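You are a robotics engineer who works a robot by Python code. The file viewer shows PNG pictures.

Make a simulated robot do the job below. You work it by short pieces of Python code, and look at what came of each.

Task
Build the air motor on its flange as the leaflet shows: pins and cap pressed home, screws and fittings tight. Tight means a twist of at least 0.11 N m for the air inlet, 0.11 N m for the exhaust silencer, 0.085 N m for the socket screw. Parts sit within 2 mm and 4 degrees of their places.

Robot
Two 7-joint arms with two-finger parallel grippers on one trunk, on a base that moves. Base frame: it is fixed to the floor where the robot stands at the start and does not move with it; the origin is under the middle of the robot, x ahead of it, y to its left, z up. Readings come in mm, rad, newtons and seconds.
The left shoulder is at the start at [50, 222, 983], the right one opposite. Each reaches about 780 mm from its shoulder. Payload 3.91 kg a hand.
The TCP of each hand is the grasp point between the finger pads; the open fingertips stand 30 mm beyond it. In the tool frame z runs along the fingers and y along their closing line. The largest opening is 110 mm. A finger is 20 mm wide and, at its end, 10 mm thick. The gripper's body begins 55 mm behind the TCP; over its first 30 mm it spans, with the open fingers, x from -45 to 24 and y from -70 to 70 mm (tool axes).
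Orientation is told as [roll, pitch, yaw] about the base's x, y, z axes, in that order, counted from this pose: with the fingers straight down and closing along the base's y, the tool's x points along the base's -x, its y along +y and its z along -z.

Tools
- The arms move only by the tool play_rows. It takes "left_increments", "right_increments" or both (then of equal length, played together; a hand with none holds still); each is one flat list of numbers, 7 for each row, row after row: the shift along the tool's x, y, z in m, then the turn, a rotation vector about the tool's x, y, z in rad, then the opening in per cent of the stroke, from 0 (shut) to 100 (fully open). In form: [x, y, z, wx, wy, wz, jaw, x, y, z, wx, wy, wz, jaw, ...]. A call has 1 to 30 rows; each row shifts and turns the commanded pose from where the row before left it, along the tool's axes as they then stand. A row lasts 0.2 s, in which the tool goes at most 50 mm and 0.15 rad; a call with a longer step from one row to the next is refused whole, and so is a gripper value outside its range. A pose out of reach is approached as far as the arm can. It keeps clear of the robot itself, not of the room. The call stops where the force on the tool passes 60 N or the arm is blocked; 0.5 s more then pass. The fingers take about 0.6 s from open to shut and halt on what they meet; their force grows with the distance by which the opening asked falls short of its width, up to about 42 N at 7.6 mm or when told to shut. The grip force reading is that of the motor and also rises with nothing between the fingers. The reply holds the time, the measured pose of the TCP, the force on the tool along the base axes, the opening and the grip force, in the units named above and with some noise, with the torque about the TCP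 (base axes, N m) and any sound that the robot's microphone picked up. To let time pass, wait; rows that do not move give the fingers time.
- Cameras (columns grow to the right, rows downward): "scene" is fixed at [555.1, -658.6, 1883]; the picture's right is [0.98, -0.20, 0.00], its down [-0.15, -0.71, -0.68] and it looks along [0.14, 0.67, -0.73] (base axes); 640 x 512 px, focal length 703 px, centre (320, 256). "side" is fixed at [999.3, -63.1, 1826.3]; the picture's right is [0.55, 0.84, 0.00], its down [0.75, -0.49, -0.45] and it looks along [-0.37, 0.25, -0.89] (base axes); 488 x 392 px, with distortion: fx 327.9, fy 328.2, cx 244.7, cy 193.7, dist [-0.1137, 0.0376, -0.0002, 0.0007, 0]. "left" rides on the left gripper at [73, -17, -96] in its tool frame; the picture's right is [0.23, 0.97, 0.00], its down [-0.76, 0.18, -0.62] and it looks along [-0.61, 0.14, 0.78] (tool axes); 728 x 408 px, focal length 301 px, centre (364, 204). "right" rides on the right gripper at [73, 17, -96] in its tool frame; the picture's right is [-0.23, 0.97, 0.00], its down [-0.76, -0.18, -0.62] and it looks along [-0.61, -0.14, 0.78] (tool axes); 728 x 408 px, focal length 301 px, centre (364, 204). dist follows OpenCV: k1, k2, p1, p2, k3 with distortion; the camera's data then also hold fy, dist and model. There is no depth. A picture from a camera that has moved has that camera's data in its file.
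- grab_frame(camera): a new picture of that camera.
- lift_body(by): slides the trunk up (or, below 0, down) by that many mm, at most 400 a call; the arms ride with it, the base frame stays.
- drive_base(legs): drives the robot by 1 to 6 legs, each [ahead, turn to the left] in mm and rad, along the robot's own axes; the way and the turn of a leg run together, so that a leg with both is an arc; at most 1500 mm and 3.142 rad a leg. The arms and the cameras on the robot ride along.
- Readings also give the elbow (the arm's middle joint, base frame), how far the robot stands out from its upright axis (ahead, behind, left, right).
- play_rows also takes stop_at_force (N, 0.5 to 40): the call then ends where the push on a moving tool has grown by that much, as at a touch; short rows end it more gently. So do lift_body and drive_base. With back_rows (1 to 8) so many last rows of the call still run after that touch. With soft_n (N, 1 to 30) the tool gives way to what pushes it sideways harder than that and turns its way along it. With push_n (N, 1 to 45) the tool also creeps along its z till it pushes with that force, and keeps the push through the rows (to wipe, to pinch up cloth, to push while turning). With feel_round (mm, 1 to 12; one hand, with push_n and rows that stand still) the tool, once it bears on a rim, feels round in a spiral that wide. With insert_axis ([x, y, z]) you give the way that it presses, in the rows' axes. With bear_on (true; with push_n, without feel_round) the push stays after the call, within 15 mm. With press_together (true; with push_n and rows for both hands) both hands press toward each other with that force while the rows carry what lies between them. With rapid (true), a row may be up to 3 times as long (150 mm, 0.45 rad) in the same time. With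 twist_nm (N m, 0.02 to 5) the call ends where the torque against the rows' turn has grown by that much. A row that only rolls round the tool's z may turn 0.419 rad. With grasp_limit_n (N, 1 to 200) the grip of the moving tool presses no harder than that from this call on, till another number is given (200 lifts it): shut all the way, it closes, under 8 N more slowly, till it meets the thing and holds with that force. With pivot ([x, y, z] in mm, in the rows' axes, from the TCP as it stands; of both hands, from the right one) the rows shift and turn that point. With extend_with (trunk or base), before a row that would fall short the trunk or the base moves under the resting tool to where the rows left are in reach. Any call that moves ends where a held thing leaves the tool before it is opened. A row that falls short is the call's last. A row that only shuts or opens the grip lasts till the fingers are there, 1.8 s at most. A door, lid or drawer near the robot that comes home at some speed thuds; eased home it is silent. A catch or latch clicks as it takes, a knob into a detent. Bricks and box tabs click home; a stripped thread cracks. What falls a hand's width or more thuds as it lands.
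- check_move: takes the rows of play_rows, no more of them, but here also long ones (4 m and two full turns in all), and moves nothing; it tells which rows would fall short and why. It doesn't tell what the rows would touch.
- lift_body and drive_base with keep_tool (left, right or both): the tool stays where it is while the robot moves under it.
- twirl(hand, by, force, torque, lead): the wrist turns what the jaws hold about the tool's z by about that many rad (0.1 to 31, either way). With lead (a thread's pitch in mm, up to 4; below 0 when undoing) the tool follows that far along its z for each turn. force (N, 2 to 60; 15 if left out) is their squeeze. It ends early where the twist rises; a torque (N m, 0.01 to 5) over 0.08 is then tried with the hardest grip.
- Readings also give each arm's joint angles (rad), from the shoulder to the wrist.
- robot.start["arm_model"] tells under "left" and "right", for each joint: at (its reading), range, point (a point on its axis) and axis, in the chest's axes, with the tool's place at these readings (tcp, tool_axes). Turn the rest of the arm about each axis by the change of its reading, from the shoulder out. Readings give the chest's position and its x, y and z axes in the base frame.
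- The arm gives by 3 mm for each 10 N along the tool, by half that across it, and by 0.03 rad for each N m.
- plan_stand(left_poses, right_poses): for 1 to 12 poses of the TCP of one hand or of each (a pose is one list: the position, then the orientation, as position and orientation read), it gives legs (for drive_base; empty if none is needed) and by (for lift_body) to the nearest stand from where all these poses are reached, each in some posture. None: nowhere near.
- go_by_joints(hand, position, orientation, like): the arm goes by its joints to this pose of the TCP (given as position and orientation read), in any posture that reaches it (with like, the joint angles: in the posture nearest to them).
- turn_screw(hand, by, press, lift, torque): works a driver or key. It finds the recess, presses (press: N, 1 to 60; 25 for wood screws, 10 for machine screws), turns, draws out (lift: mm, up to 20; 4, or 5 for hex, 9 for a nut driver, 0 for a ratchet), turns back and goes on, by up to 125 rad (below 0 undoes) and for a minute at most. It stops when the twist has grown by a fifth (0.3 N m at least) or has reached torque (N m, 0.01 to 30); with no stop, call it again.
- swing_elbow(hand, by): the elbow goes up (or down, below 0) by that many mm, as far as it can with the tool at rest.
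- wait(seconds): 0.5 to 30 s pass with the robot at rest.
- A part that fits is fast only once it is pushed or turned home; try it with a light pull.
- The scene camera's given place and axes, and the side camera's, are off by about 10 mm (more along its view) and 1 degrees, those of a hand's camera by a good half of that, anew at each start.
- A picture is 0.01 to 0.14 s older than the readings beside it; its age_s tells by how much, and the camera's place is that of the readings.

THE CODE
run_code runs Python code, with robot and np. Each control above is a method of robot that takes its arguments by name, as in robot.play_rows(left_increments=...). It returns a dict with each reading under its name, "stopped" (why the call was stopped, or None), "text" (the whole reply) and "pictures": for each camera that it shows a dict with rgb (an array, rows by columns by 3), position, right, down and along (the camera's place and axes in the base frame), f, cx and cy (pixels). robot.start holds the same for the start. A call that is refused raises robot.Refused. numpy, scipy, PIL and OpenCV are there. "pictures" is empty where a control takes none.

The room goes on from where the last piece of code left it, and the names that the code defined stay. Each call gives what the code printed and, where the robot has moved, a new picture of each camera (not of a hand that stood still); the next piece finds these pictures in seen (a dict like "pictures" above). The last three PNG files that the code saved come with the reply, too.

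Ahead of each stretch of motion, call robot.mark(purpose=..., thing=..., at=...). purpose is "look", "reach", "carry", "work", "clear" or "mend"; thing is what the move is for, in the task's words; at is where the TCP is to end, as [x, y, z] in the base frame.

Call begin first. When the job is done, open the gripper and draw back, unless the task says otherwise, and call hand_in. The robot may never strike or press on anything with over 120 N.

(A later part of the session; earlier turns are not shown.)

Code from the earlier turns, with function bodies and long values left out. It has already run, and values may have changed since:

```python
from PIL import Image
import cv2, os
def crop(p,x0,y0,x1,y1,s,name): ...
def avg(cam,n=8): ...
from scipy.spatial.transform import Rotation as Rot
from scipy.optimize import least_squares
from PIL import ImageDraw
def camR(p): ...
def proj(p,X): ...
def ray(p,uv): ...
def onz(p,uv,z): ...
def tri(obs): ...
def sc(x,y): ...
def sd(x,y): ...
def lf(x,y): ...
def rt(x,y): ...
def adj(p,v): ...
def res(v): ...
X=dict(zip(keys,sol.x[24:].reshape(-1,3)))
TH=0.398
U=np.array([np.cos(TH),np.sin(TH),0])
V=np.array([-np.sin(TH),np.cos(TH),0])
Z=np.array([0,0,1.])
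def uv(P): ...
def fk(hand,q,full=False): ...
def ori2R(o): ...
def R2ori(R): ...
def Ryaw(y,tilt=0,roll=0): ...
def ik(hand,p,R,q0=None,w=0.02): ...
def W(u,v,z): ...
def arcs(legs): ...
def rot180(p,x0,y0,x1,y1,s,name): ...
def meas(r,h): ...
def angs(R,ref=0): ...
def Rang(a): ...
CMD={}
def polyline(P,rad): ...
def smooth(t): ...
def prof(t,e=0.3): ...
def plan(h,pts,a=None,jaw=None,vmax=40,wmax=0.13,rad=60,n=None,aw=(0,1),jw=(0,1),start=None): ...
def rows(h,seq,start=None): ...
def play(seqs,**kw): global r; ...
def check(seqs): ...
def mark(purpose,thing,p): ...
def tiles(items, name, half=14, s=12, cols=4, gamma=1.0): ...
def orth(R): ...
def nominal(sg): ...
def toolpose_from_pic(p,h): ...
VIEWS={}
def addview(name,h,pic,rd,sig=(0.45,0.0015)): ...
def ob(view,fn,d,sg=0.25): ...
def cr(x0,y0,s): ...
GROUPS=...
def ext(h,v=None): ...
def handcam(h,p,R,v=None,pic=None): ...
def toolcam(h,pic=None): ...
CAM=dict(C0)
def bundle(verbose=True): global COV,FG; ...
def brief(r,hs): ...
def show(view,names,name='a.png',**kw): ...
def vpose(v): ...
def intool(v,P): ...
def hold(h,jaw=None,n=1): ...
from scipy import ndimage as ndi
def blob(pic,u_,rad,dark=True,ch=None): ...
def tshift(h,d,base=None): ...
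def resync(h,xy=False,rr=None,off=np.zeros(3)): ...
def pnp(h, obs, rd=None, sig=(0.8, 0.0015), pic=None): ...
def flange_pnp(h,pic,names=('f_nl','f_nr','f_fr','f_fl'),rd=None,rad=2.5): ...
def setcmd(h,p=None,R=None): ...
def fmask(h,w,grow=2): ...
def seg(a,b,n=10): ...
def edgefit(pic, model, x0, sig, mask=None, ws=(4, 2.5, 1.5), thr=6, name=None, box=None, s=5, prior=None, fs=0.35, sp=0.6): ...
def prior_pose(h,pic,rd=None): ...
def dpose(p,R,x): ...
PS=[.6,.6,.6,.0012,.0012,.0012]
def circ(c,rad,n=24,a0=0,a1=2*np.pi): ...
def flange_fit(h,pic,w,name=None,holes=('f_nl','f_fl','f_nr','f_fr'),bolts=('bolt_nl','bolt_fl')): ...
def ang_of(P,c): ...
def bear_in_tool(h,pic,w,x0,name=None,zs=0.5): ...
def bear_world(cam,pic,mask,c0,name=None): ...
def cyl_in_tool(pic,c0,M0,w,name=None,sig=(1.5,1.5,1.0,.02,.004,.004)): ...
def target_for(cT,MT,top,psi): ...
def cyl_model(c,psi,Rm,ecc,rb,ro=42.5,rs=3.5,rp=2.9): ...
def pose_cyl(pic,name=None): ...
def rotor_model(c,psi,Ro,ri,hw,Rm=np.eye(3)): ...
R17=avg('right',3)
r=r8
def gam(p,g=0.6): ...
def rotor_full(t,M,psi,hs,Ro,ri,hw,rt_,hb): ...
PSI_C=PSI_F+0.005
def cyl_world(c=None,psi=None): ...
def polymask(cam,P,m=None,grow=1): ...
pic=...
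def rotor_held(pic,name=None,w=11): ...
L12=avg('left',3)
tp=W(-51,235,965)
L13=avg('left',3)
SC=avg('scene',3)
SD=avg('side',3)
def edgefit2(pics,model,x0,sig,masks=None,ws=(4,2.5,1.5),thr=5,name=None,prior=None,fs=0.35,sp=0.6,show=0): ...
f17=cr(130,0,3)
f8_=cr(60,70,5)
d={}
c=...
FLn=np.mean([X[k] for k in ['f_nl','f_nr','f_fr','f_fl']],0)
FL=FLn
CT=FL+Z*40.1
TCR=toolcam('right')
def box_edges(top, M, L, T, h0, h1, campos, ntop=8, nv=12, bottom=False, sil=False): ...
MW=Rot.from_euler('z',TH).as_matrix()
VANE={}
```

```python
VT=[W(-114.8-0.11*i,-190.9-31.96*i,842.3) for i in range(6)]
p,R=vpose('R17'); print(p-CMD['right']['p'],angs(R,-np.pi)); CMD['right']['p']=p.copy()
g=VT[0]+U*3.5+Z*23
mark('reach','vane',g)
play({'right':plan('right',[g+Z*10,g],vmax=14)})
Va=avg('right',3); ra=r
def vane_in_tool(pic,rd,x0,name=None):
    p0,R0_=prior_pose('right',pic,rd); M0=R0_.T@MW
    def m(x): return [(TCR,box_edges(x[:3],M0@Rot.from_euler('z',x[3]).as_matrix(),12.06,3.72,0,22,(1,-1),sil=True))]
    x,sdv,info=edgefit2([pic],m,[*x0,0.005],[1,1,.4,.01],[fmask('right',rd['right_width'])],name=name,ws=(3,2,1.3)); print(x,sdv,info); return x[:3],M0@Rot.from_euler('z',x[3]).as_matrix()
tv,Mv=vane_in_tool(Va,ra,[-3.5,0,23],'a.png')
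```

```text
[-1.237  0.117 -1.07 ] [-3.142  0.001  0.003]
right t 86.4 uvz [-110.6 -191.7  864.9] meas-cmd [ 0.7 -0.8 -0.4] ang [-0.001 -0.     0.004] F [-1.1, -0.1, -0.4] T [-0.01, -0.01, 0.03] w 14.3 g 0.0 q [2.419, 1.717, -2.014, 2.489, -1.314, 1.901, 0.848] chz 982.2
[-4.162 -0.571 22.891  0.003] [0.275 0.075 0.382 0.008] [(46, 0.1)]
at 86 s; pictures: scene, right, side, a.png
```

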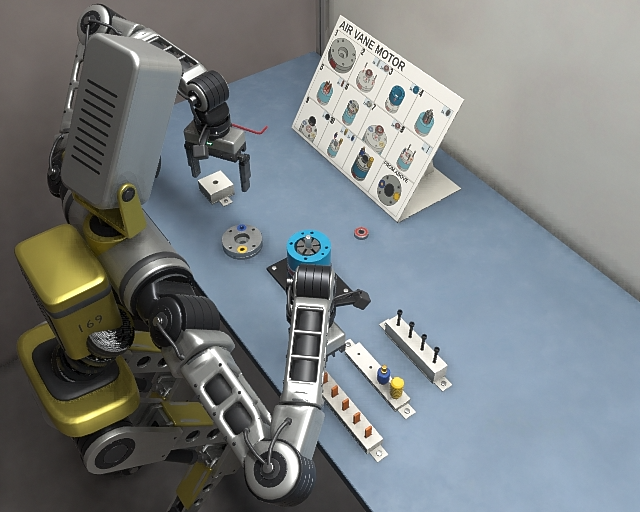

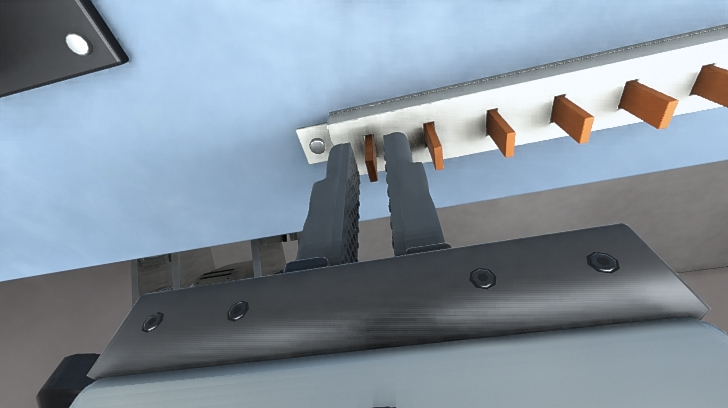

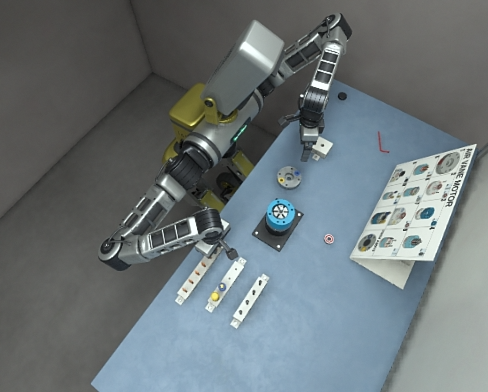

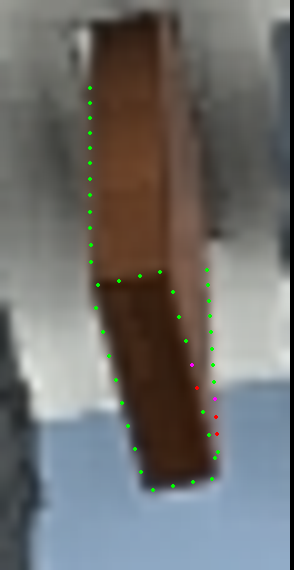

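```python
play({'right':hold('right',0)})
RV=15.5; ZR=FL[2]+39.8; PSI_R=np.radians(29.7)
def slot_pose(k,outside,xv,zb,h,psi=None):
    # k: slot index, angle psi+60k ; xv: vane centre x in tool; zb: vane bottom z in tool; h: height of vane bottom over rotor top
    a=(PSI_R if psi is None else psi)+k*np.pi/3; e=U*np.cos(a)+V*np.sin(a)
    yaw=a-np.pi if outside else a
    yaw=(yaw+np.radians(260))%(2*np.pi)-np.radians(260)
    R=Rang([yaw,0,0]); return np.r_[FL[:2],ZR+h+zb]+e*RV-R[:,0]*xv,yaw
tp,yaw=slot_pose(0,True,-4.2,62.6,4.5); print(uv(tp),np.degrees(yaw))
c=CMD['right']['p']
sr=plan('right',[c+Z*85,np.r_[tp[:2],1012]-(U*35+V*50),np.r_[tp[:2],1012],tp],a=yaw,vmax=36,rad=45,aw=(0.25,0.9))
check({'right':sr}); print([uv(s['p']).round().tolist() for s in sr])
```

```text
right t 87.0 uvz [-110.6 -191.5  864.9] meas-cmd [ 0.7 -0.6 -0.4] ang [ 0.001 -0.     0.004] F [0.1, 0.9, 0.5] T [0.04, -0.01, 0.0] w 2.8 g 41.7 q [2.419, 1.717, -2.014, 2.489, -1.314, 1.901, 0.848] chz 982.2
>> None {'left_mean force': [0.03, -0.18, -0.03], 'right_mean force': [-0.27, 0.05, -0.14]}
[ 23.001   8.343 976.963] -150.3
14 rows: every row is in reach
[[-111.0, -191.0, 870.0], [-111.0, -191.0, 882.0], [-111.0, -191.0, 903.0], [-109.0, -187.0, 932.0], [-96.0, -167.0, 958.0], [-77.0, -140.0, 971.0], [-59.0, -112.0, 983.0], [-40.0, -84.0, 995.0], [-21.0, -56.0, 1005.0], [-2.0, -27.0, 1011.0], [15.0, -3.0, 1009.0], [23.0, 8.0, 994.0], [23.0, 8.0, 981.0], [23.0, 8.0, 977.0]]
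at 87 s; pictures: scene, right, side
```

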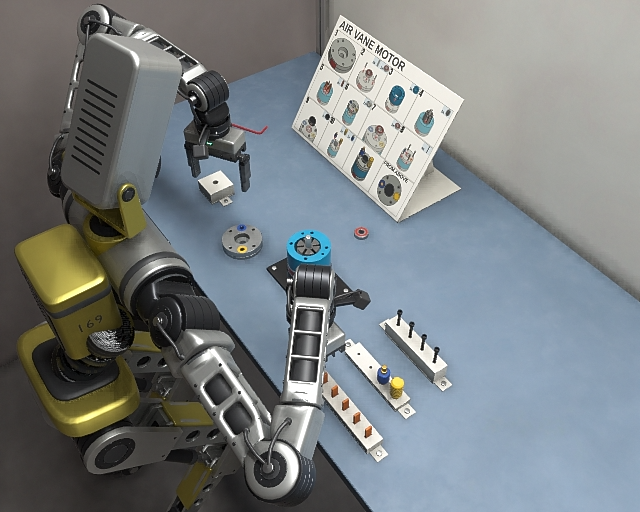

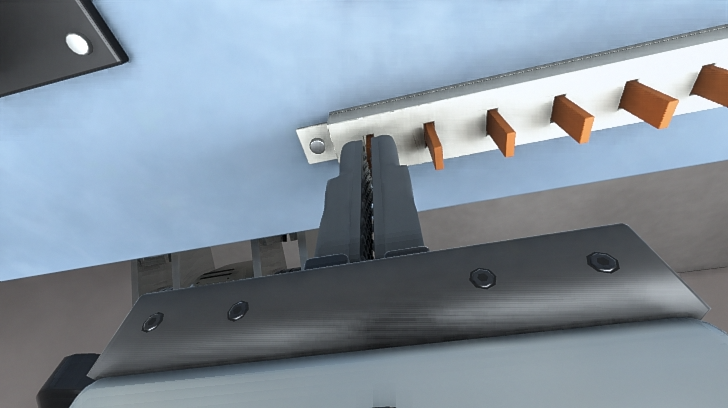

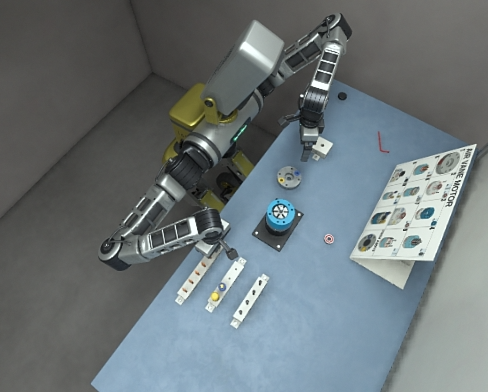

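```python
assert robot.check_move(right_increments=rows('right',sr))['text'].startswith('every row')
mark('carry','vane',tp-Z*35)
play({'right':sr})
Vb=avg('right',3); rb=r
crop(gam(Vb,0.7),270,40,470,240,6,'a.png')
```

```text
right t 90.3 uvz [ 24.1   8.  976.6] meas-cmd [ 1.1 -0.3 -0.4] ang [ 0.    -0.004  0.005] F [-0.3, -0.3, -0.3] T [0.0, 0.02, -0.02] w 2.8 g 42.4 q [2.3, 0.653, -1.826, 1.869, -0.976, 1.609, 0.644] chz 982.5
at 90 s; pictures: scene, right, side, a.png
```

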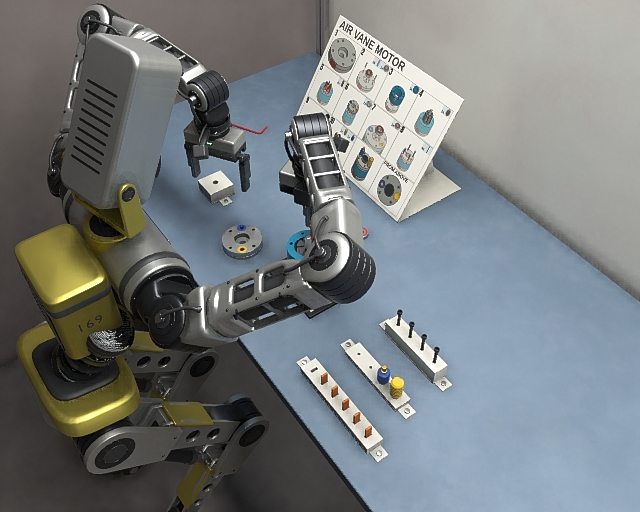

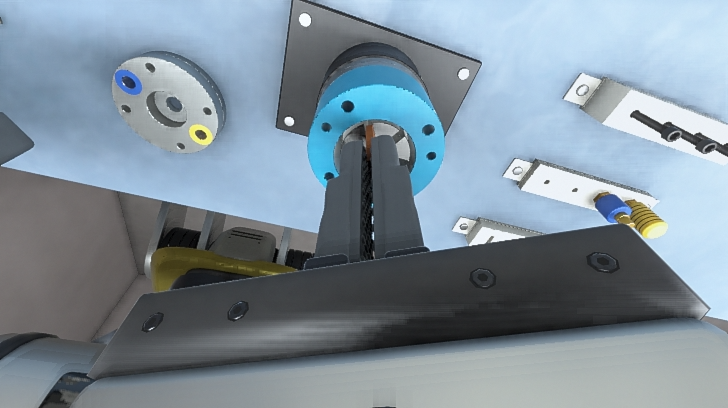

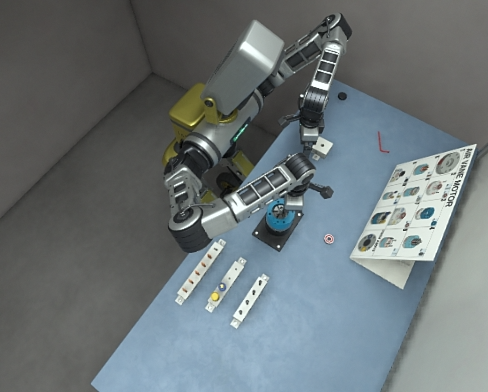

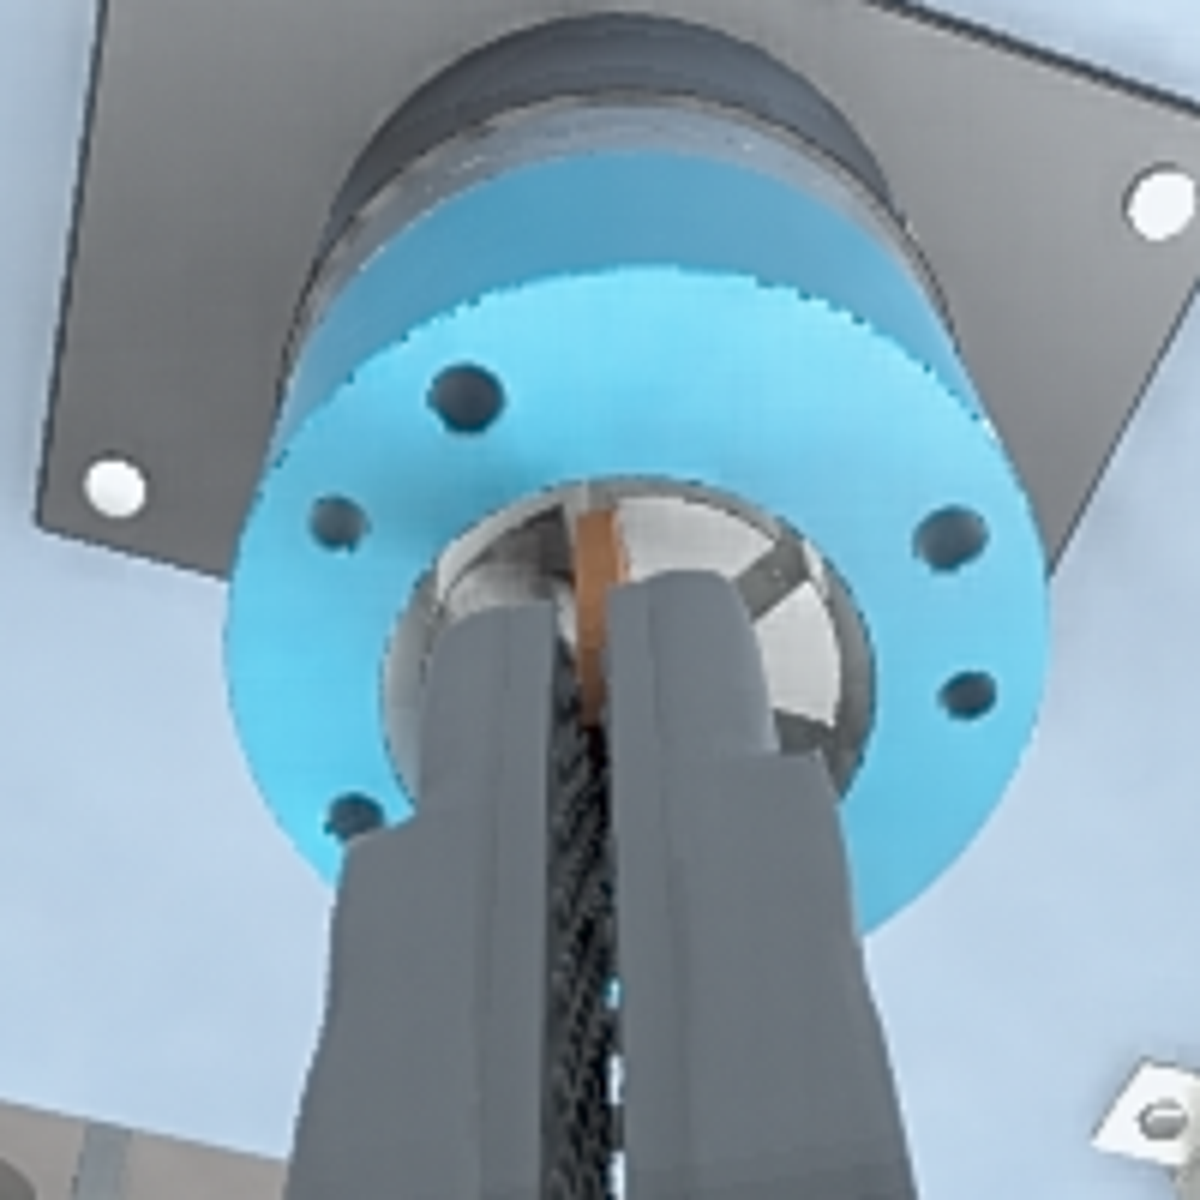

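```python
def vane_mask(xv,zt,m):
    P=np.array([[xv+i*6.3,j*2.1,z] for i in(-1,1) for j in(-1,1) for z in (zt,zt+39.8)]); return polymask(TCR,P,m,1)
def shaft_mask(cam,m): return polymask(cam,np.vstack([circ(np.r_[FL[:2],z],6.2)[0] for z in (ZR,ZR+24.3)]),m,1)
def over_slot(pic,rd,k,xv,zt,name='a.png',vane=True,psi0=None):
    p0,R0_=prior_pose('right',pic,rd); fm=fmask('right',rd['right_width'],1)
    mk=shaft_mask(handcam('right',p0,R0_),vane_mask(xv,zt,fm) if vane else fm)
    def m(y): return [(handcam('right',*dpose(p0,R0_,y)),cyl_world(CT+np.r_[y[6],y[7],0],PSI_C+y[8]))]
    cmask=polymask(handcam('right',p0,R0_),np.vstack([circ(CT-Z*d,44)[0] for d in (0,100)]),mk)
    def m(y):
        c=handcam('right',*dpose(p0,R0_,y))
        return [(c,cyl_world(CT+np.r_[y[6],y[7],0],PSI_C+y[8])),(c,[circ(X[b],4.37) for b in GROUPS[0]])]
    y,sdv,info=edgefit2([pic,pic],m,[0]*9,PS+[.15,.15,.004],[mk,cmask]); print('pose',y,info)
    p,R=dpose(p0,R0_,y); cam=handcam('right',p,R)
    def m(x): return [(cam,rotor_model(np.r_[FL[:2]+x[:2],ZR+x[2]],TH+x[3],22.35,8.6,2.4))]
    x,sdv,info=edgefit2([gam(pic)],m,[0,0,0,PSI_R if psi0 is None else psi0],[.2,.2,.2,.03],[mk],ws=(3,2,1.3),thr=3,name='c.png'); print('rotor',x,np.degrees(x[3]).round(2),sdv,info)
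    a=x[3]+k*np.pi/3; e=U*np.cos(a)+V*np.sin(a); sp=(np.r_[FL[:2]+x[:2],ZR]+e*RV-p)@R; et=e@R
    print('slot in tool',sp,'slot dir',np.arctan2(et[1]*np.sign(et[0]),abs(et[0])).round(4),'pose-cmd',p-CMD['right']['p'])
    out=dict(p=p,R=R,slot=sp,psi=x[3],dyaw=np.arctan2(et[1]*np.sign(et[0]),abs(et[0])))
    if vane:
        def m(x):
            b=np.array([x[0],x[1],zt+39.6]); M=np.diag([1.,-1,-1]); C=lambda i,j,d:b+np.array([i*6.03,j*1.9,-d])
            return [(TCR,[seg(C(1,-1,0),C(1,1,0),6),seg(C(1,-1,0),C(1,-1,22),12),seg(C(1,1,0),C(-1,1,0),8),seg(C(-1,1,0),C(-1,1,8),4)])]
        xx,sdv,info=edgefit2([pic],m,[xv,0],[.6,.3],[fmask('right',rd['right_width'],0)],ws=(2,1.5,1.2),name='b.png'); print('vane bottom',xx,zt+39.6,sdv,info); out['vane']=xx
    I=Image.fromarray(gam(pic,.8)['rgb'][100:180,330:420]).resize((1080,960),Image.BICUBIC); D=ImageDraw.Draw(I)
    for P,T in rotor_model(np.r_[FL[:2]+x[:2],ZR+x[2]],TH+x[3],22.35,8.6,2.4):
        for a in (proj(cam,P)-[330,100])*12: D.ellipse([a[0]-2,a[1]-2,a[0]+2,a[1]+2],fill='lime')
    if vane:
        for P,T in m(xx)[0][1]:
            for a in (proj(TCR,P)-[330,100])*12: D.ellipse([a[0]-2,a[1]-2,a[0]+2,a[1]+2],fill='yellow')
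    I.save(name); [os.remove(f) for f in ('b.png','c.png') if os.path.exists(f) and f!=name]
    return out
o=over_slot(Vb,rb,0,-4.2,22.9)
```

```text
pose [ 0.326  0.21   0.065 -0.    -0.002  0.     0.201 -0.034  0.002] [(225, 0.2), (72, 0.19)]
rotor [-0.213 -0.162  0.103  0.517] 29.63 [0.191 0.134 0.194 0.011] [(33, 0.43)]
slot in tool [-5.356 -0.888 67.221] slot dir 0.0017 pose-cmd [0.726 0.199 0.148]
vane bottom [-4.357 -0.163] 62.5 [0.17  0.123] [(19, 0.23)]
at 90 s; pictures: a.png
```

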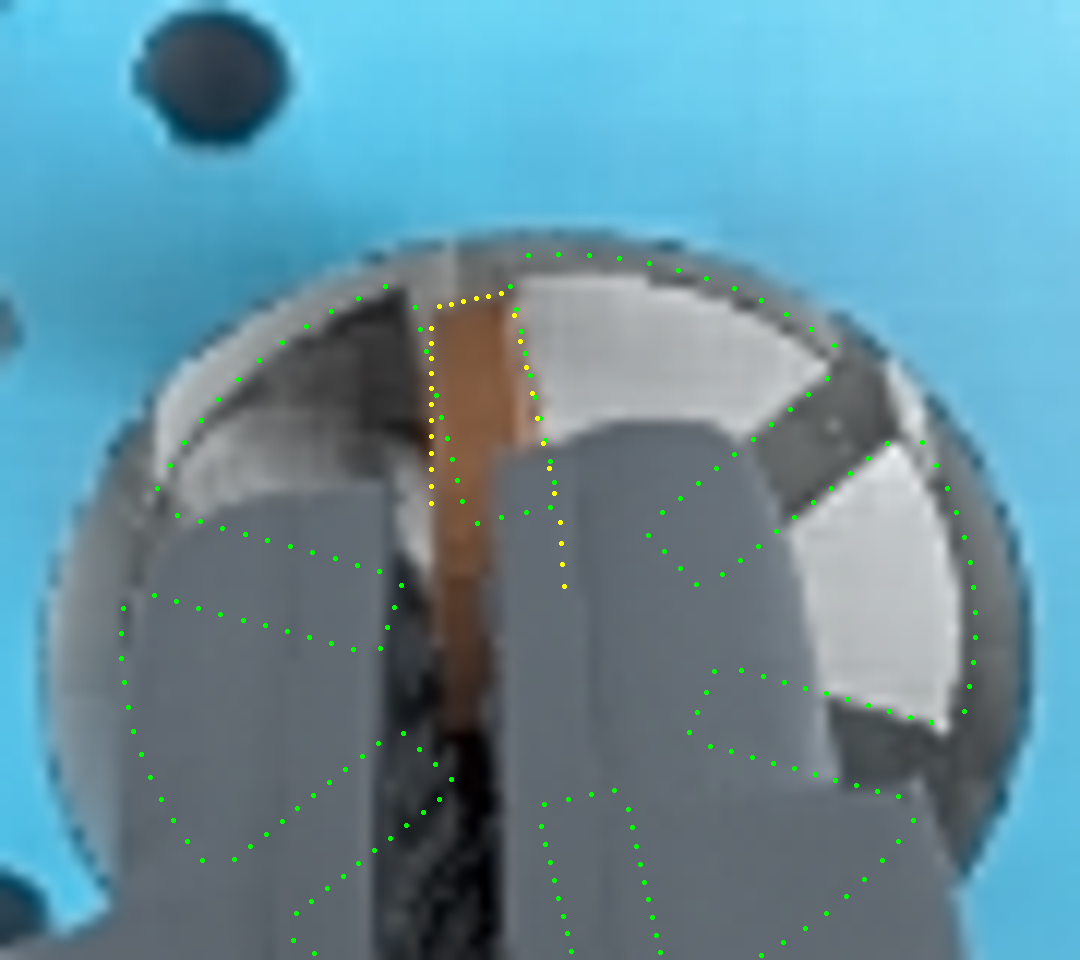

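```python
def slide_in(dx,dy,depth,dyaw=0.,first=2.5,f=4):
    p0=tshift('right',[dx,dy,first])
    seq=plan('right',[p0],a=CMD['right']['a']+[dyaw,0,0],n=2)
    seq+=plan('right',[p0-Z*(depth-first)],n=8,start=seq[-1])
    return play({'right':seq},stop_at_force=f)
slide_in(-0.9,-0.8,35.6)
Vc=avg('right',3); rc=r
crop(gam(Vc,0.7),270,60,470,260,6,'a.png')
```

```text
right t 92.7 uvz [ 21.3   6.  942.3] meas-cmd [-0.5 -2.6  0.9] ang [ 0.    -0.004  0.005] F [-1.0, -0.4, 0.3] T [0.02, 0.04, -0.02] w 2.8 g 42.1 q [2.246, 0.674, -1.854, 1.946, -1.038, 1.538, 0.677] chz 982.5
at 93 s; pictures: scene, right, side, a.png
```

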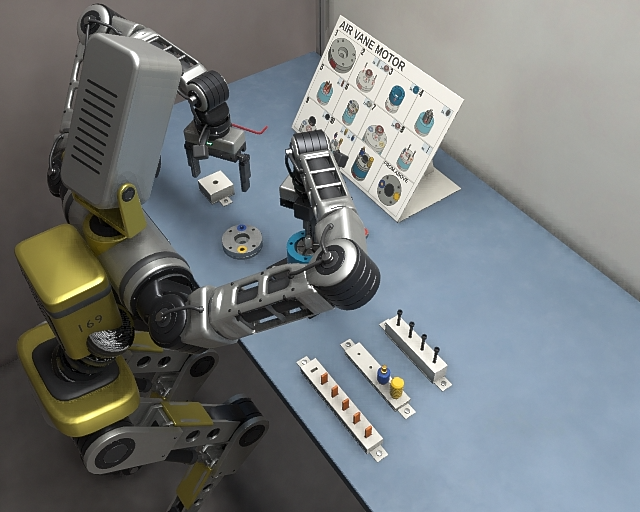

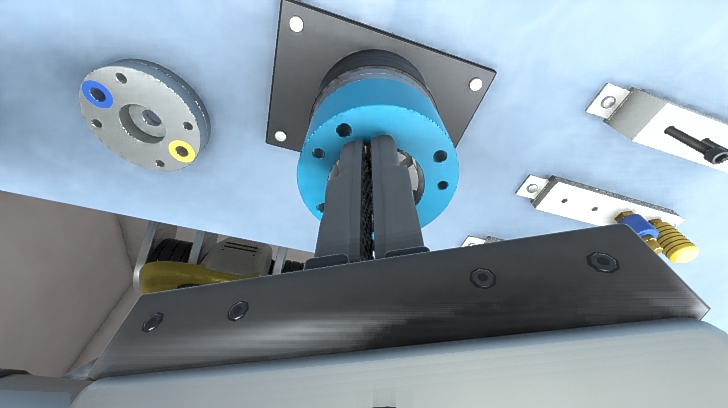

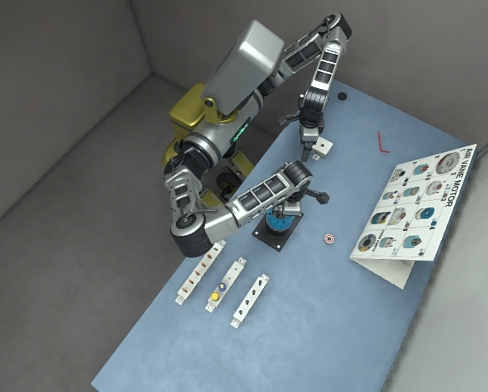

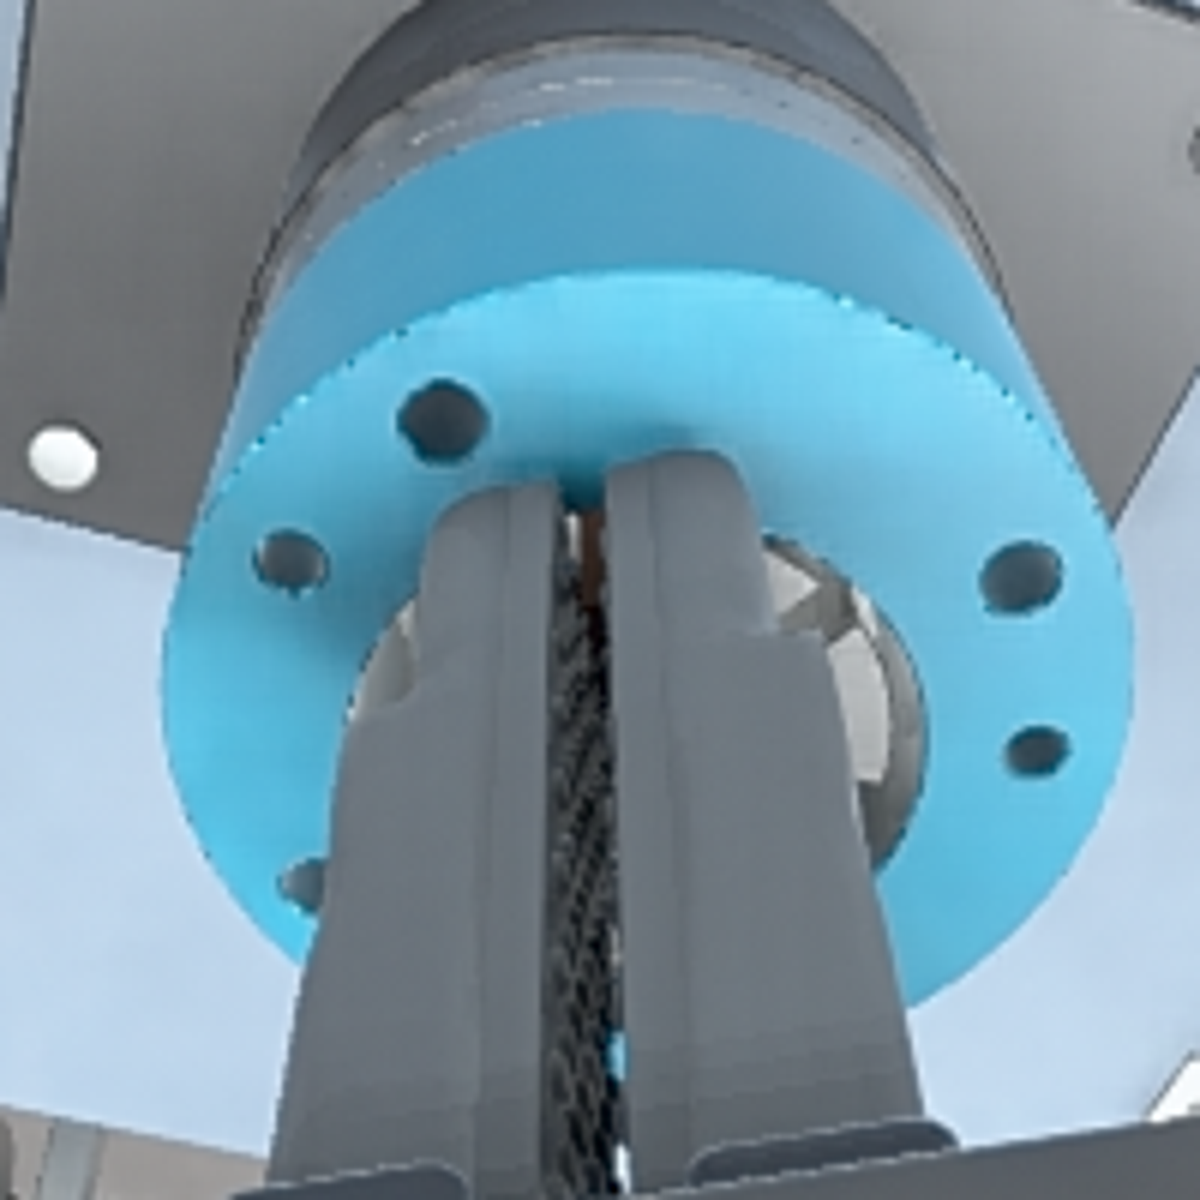

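```python
mark('clear','vane',CMD['right']['p']+Z*40)
play({'right':hold('right',13)})
Vd=avg('right',3); rd_=r
def vane_seated(pic,rd,k,name='a.png'):
    o=over_slot(pic,rd,k,0,0,name=name,vane=False)
    cam=handcam('right',o['p'],o['R']); a=o['psi']+k*np.pi/3; e=U*np.cos(a)+V*np.sin(a); n=np.cross(Z,e)
    c=np.r_[FL[:2],ZR-0.2]+e*RV; q=proj(cam,c)[0]; x0,y0=(q-30).astype(int); s=16
    I=Image.fromarray(gam(pic,.6)['rgb'][y0:y0+60,x0:x0+60]).resize((60*s,60*s),Image.BICUBIC); D=ImageDraw.Draw(I)
    P=(proj(cam,[c+e*6*i+n*1.9*j for i,j in((1,1),(1,-1),(-1,-1),(-1,1),(1,1))])-[x0,y0])*s
    D.line([tuple(a) for a in P],fill='lime'); I.save(name); return o
o=vane_seated(Vd,rd_,0)
```

```text
right t 93.2 uvz [ 21.4   5.9 942.2] meas-cmd [-0.4 -2.7  0.8] ang [ 0.    -0.004  0.005] F [-0.4, 0.0, -0.3] T [-0.01, 0.0, -0.02] w 14.6 g 0.0 q [2.246, 0.674, -1.854, 1.946, -1.038, 1.538, 0.677] chz 982.5
>> None {'left_mean force': [0.15, 0.29, -0.07], 'right_mean force': [-0.18, 0.22, -0.33]}
pose [-0.004  0.588  0.669  0.    -0.002 -0.     0.261  0.025  0.002] [(182, 0.29), (72, 0.2)]
rotor [-0.118 -0.258  0.136  0.499] 28.62 [0.16  0.13  0.182 0.009] [(38, 0.5)]
slot in tool [-3.295 -0.129 32.22 ] slot dir 0.019 pose-cmd [ 0.642 -1.004  0.733]
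at 93 s; pictures: scene, right, side, a.png
```

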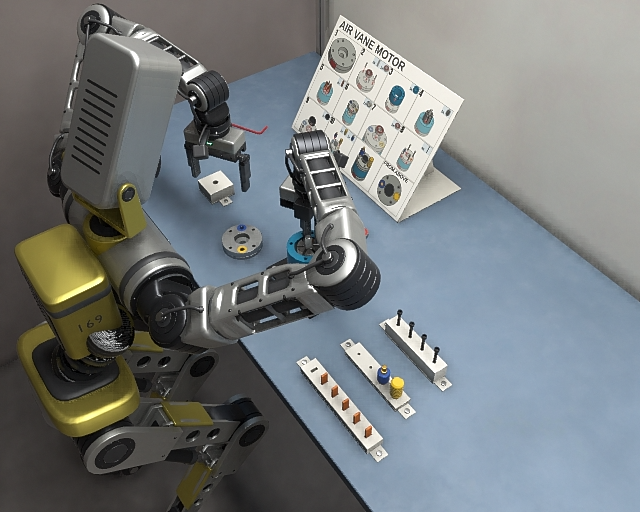

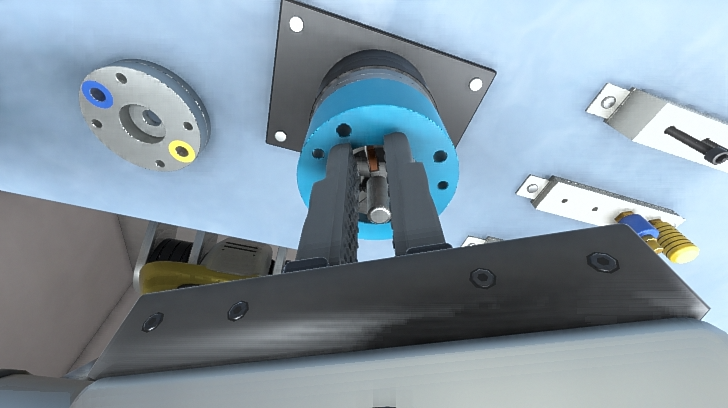

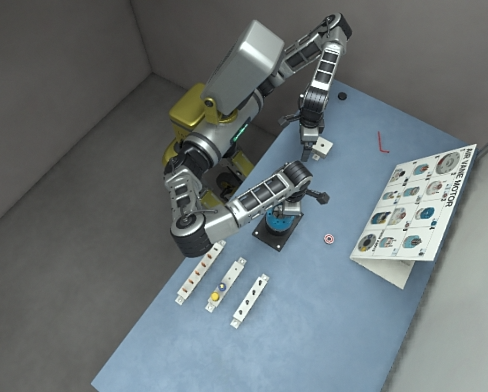

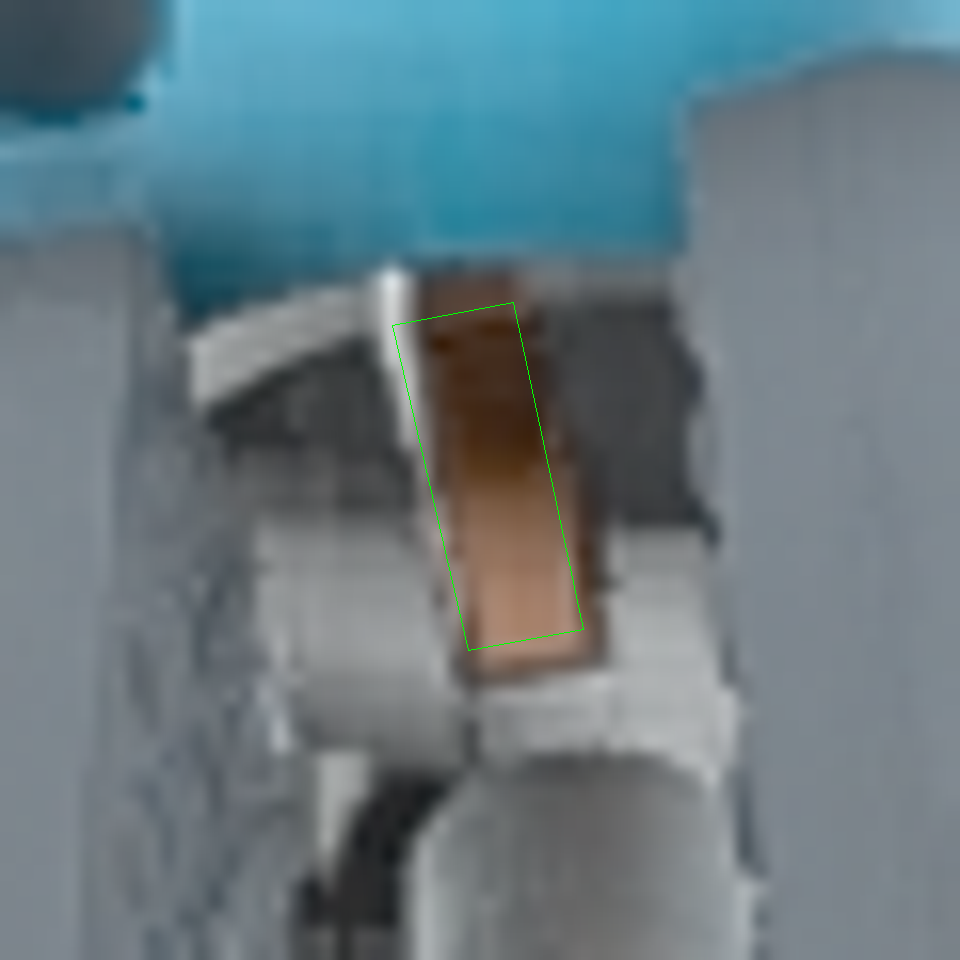

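```python
def goto_vane(i,xv):
    c=CMD['right']['p']; g=VT[i]-U*xv+Z*23
    mark('reach','vane',g)
    sr=plan('right',[c+Z*50,g+Z*85,g],a=[-np.pi,0,0],jaw=13,vmax=38,rad=40,aw=(0.15,0.85))
    t=robot.check_move(right_increments=rows('right',sr))['text']; assert t.startswith('every row'),t
    play({'right':sr})
    pic=avg('right',3); p0,R0_=prior_pose('right',pic)
    tv,Mv=vane_in_tool(pic,r,(VT[i]-p0)@R0_,'b.png'); return tv
def carry_vane(k,outside,tv,psi=None):
    play({'right':hold('right',0)})
    tp,yaw=slot_pose(k,outside,tv[0],tv[2]+39.6,4.5,psi)
    c=CMD['right']['p']; hi=np.r_[tp[:2],1012 if (k in(0,1,5)) else 1000]; d=(tp-c)*[1,1,0]; d/=np.linalg.norm(d)
    sr=plan('right',[c+Z*85,hi-d*60,hi,tp],a=yaw,vmax=36,rad=45,aw=(0.22,0.9))
    t=robot.check_move(right_increments=rows('right',sr))['text']; assert t.startswith('every row'),t
    mark('carry','vane',tp-Z*35)
    play({'right':sr})
    pic=avg('right',3); return over_slot(pic,r,k,tv[0],tv[2],psi0=psi)
CMD['right']['p']=0.5*(CMD['right']['p']+o['p'])
tv=goto_vane(1,3.5)
```

```text
Traceback (most recent call last):
  File "code56", line 20, in <module>
    tv=goto_vane(1,3.5)
  File "code56", line 6, in goto_vane
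    t=robot.check_move(right_increments=rows('right',sr))['text']; assert t.startswith('every row'),t
                                                                          ~~~~~~~~~~~~^^^^^^^^^^^^^
AssertionError: right hand would fall short: row 10, 11 (row 10: joint 1, 6 at its end (1 is at the shoulder); short by 8.0 mm and 0.017 rad; another posture of the arm reaches the last pose; with extend_with the robot looks for a place from which the rows are in reach)
at 93 s; pictures: scene, side
```

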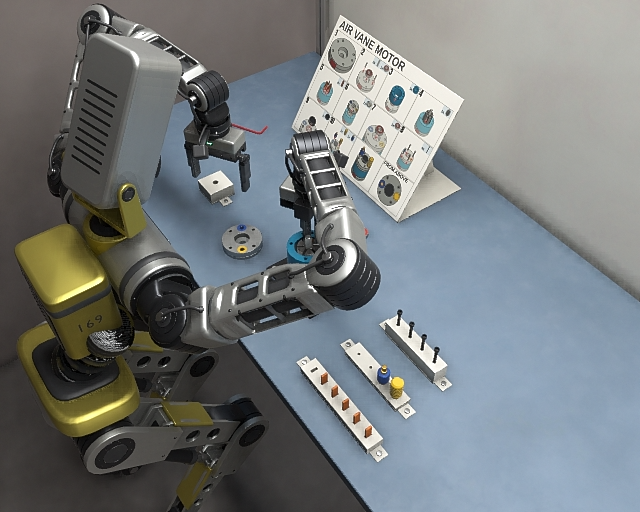

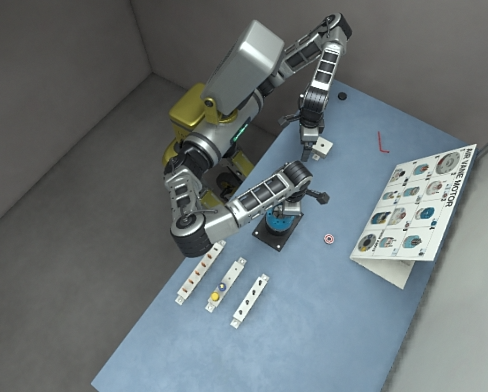

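```python
def goto_vane(i,xv):
    c=CMD['right']['p']; g=VT[i]-U*xv+Z*23
    mark('reach','vane',g)
    d=(g-c)*[1,1,0]; d/=np.linalg.norm(d)
    sr=plan('right',[c+Z*45,c+Z*42+d*55,g+Z*42,g],a=[-np.pi,0,0],jaw=13,vmax=36,rad=24,aw=(0.15,0.85))
    t=robot.check_move(right_increments=rows('right',sr))['text']; assert t.startswith('every row'),t
    play({'right':sr})
    pic=avg('right',3); p0,R0_=prior_pose('right',pic)
    tv,Mv=vane_in_tool(pic,r,(VT[i]-p0)@R0_,'b.png'); return tv
def carry_vane(k,outside,tv,psi=None):
    tp,yaw=slot_pose(k,outside,tv[0],tv[2]+39.6,4.5,psi)
    c=CMD['right']['p']; hi=np.r_[tp[:2],1012 if (k in(0,1,5)) else 1002]; d=(tp-c)*[1,1,0]; d/=np.linalg.norm(d)
    st=dict(CMD['right']); st['jaw']=0.
    sr=plan('right',[c+Z*48,hi-d*65,hi,tp],a=yaw,vmax=34,rad=24,aw=(0.22,0.9),start=st)
    t=robot.check_move(right_increments=rows('right',sr))['text']; assert t.startswith('every row'),t
    play({'right':hold('right',0)})
    mark('carry','vane',tp-Z*35)
    play({'right':sr})
    pic=avg('right',3); return over_slot(pic,r,k,tv[0],tv[2],psi0=psi)
tv=goto_vane(1,3.5)
```

```text
right t 96.7 uvz [-118.7 -224.4  866.4] meas-cmd [-0.3 -1.5  1.1] ang [-0.003 -0.006  0.001] F [0.2, 0.2, 0.9] T [-0.02, 0.05, 0.01] w 14.6 g 0.0 q [2.056, 1.826, -1.644, 2.449, -1.337, 1.909, 0.677] chz 982.3
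[ 3.662 -1.351 23.741  0.003] [0.246 0.081 0.383 0.008] [(45, 0.17)]
at 97 s; pictures: scene, right, side, b.png
```

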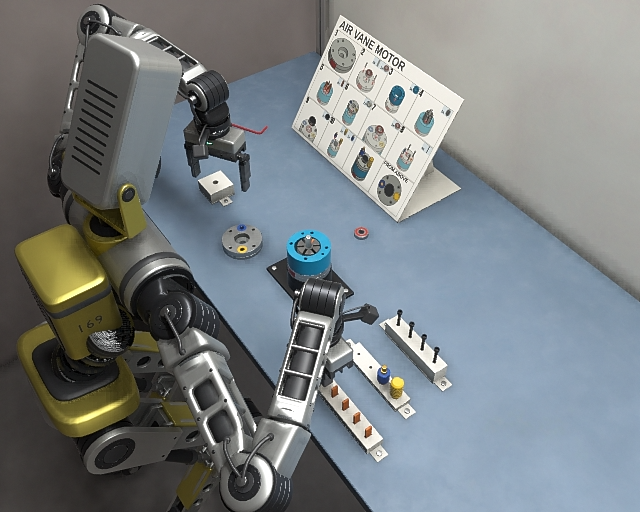

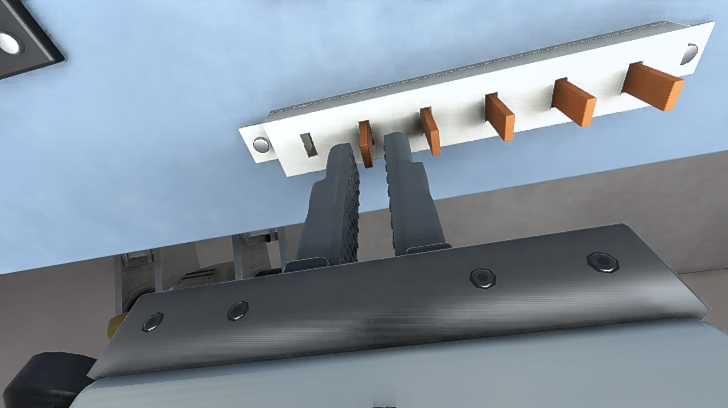

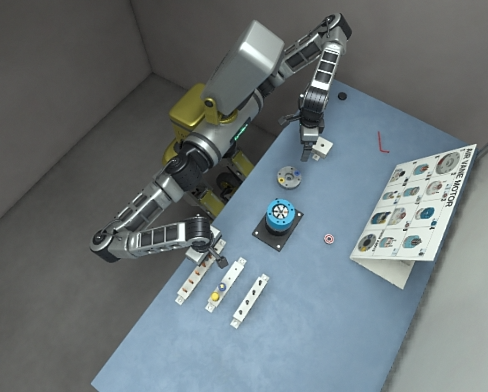

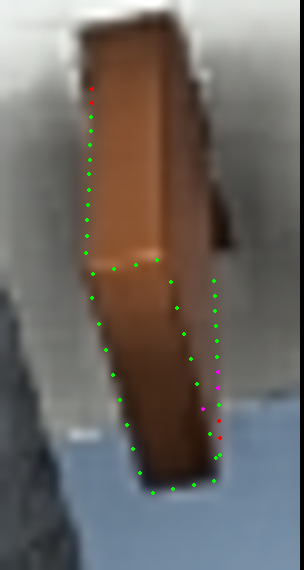

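```python
def close_on(h,dy,dx=0,dz=0,jm=None):
    c=dict(CMD[h])
    if abs(dy)<0.5 and abs(dx)<0.3 and abs(dz)<0.3: return hold(h,0)
    s1=dict(c); s1['p']=tshift(h,[dx,dy,dz]); s1['jaw']=c['jaw']*0.75 if jm is None else jm
    s2=dict(s1); s2['jaw']=0.
    return [s1,s2]
def carry_vane(k,outside,tv,psi=None):
    tp,yaw=slot_pose(k,outside,tv[0],tv[2]+39.6,4.5,psi)
    cl=close_on('right',tv[1]*0.9); st=cl[-1]
    c=st['p']; hi=np.r_[tp[:2],1012 if (k in(0,1,5)) else 1002]; d=(tp-c)*[1,1,0]; d/=np.linalg.norm(d)
    sr=plan('right',[c+Z*48,hi-d*65,hi,tp],a=yaw,vmax=34,rad=24,aw=(0.22,0.9),start=st)
    t=robot.check_move(right_increments=rows('right',cl+sr))['text']; assert t.startswith('every row'),t
    play({'right':cl})
    mark('carry','vane',tp-Z*35)
    play({'right':sr})
    global pic
    pic=avg('right',3); return over_slot(pic,r,k,tv[0],tv[2],psi0=psi)
o=carry_vane(3,False,tv)
```

```text
right t 97.3 uvz [-118.5 -224.   865.7] meas-cmd [-0.1 -2.4  0.4] ang [-0.003 -0.006  0.001] F [-0.2, 0.0, -0.2] T [0.01, -0.01, 0.03] w 2.8 g 42.0 q [2.056, 1.822, -1.644, 2.45, -1.335, 1.908, 0.682] chz 982.4
right t 100.4 uvz [-10.8 -11.3 977.2] meas-cmd [-0.  -0.4 -0.5] ang [-0.004  0.004  0.005] F [0.0, -0.3, 0.6] T [0.0, 0.01, -0.03] w 2.8 g 41.5 q [2.058, 0.768, -1.464, 2.009, -1.054, 1.813, 0.819] chz 982.4
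pose [-0.328  0.349  0.879 -0.001 -0.001  0.     0.147 -0.107  0.004] [(284, 0.2), (48, 0.11)]
rotor [-0.192 -0.29  -0.024  0.504] 28.85 [0.073 0.069 0.186 0.003] [(153, 0.39)]
slot in tool [ 4.256 -0.199 67.823] slot dir 0.0105 pose-cmd [-0.809 -0.339 -0.007]
vane bottom [3.402 0.285] 63.34114297983382 [0.515 0.128] [(13, 0.24)]
at 100 s; pictures: scene, right, side, a.png
```

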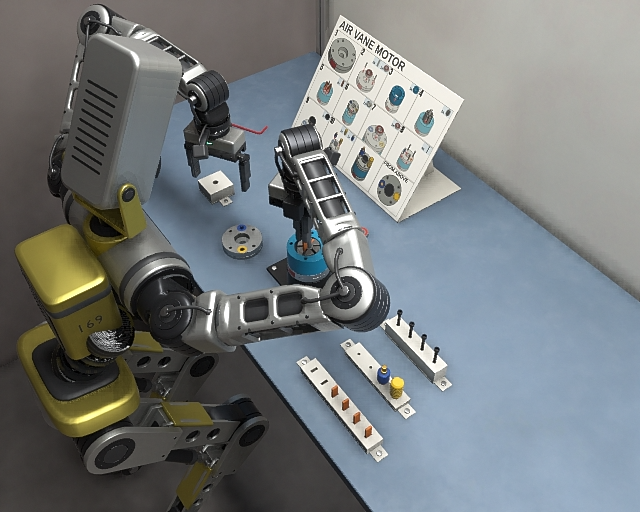

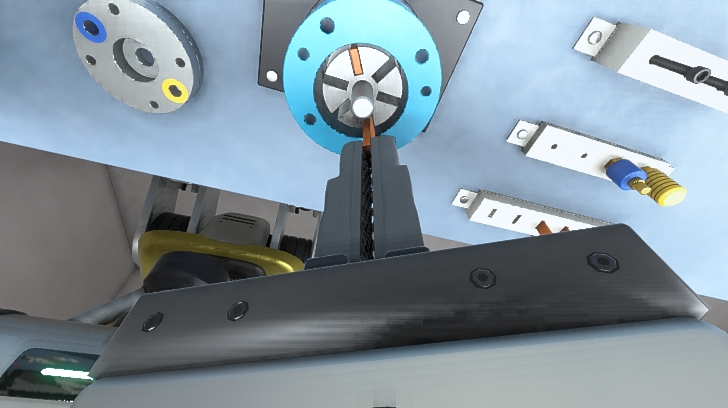

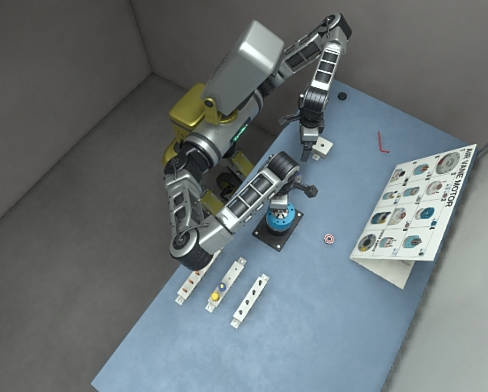

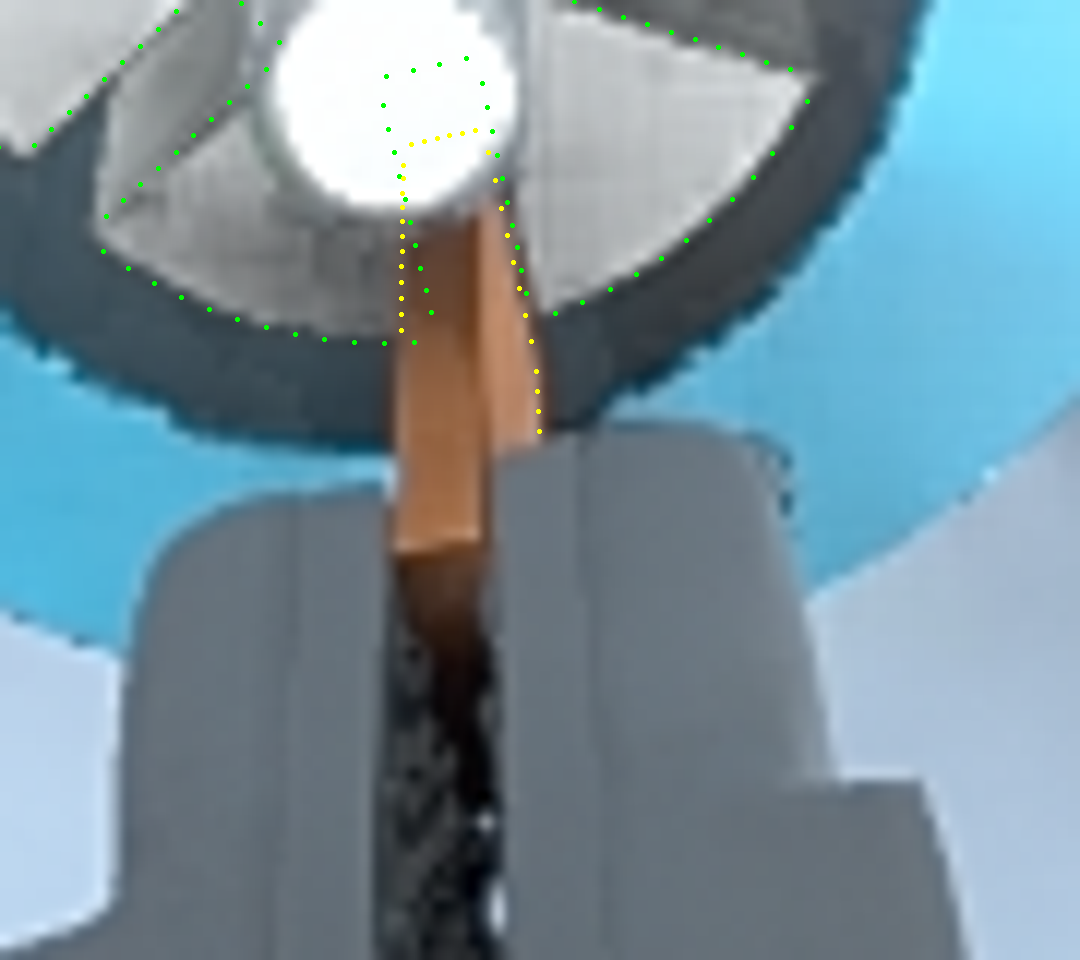

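```python
Vprev=pic; oprev=o
slide_in(0.6,-0.35,36.3,dyaw=-0.008)
def vanes_view(pic,o,ks,name='a.png',s=11):
    cam=handcam('right',o['p'],o['R']); q=proj(cam,np.r_[FL[:2],ZR])[0]; x0,y0=np.maximum(q-55,0).astype(int)
    I=Image.fromarray(gam(pic,.7)['rgb'][y0:y0+110,x0:x0+110]).resize((110*s,110*s),Image.BICUBIC); D=ImageDraw.Draw(I)
    for k in ks:
        a=o['psi']+k*np.pi/3; e=U*np.cos(a)+V*np.sin(a); n=np.cross(Z,e); c=np.r_[FL[:2],ZR-0.2]+e*RV
        P=(proj(cam,[c+e*6*i+n*1.9*j for i,j in((1,1),(1,-1),(-1,-1),(-1,1),(1,1))])-[x0,y0])*s
        D.line([tuple(a) for a in P],fill='lime')
    I.save(name)
vanes_view(Vprev,oprev,[0])
```

```text
right t 102.8 uvz [-10.1 -12.4 942.2] meas-cmd [ 0.3 -2.1  0.8] ang [0.    0.003 0.006] F [-0.5, -0.1, 0.5] T [0.0, 0.03, -0.02] w 2.8 g 42.7 q [2.005, 0.792, -1.518, 2.082, -1.124, 1.735, 0.829] chz 984.5
at 103 s; pictures: scene, right, side, a.png
```

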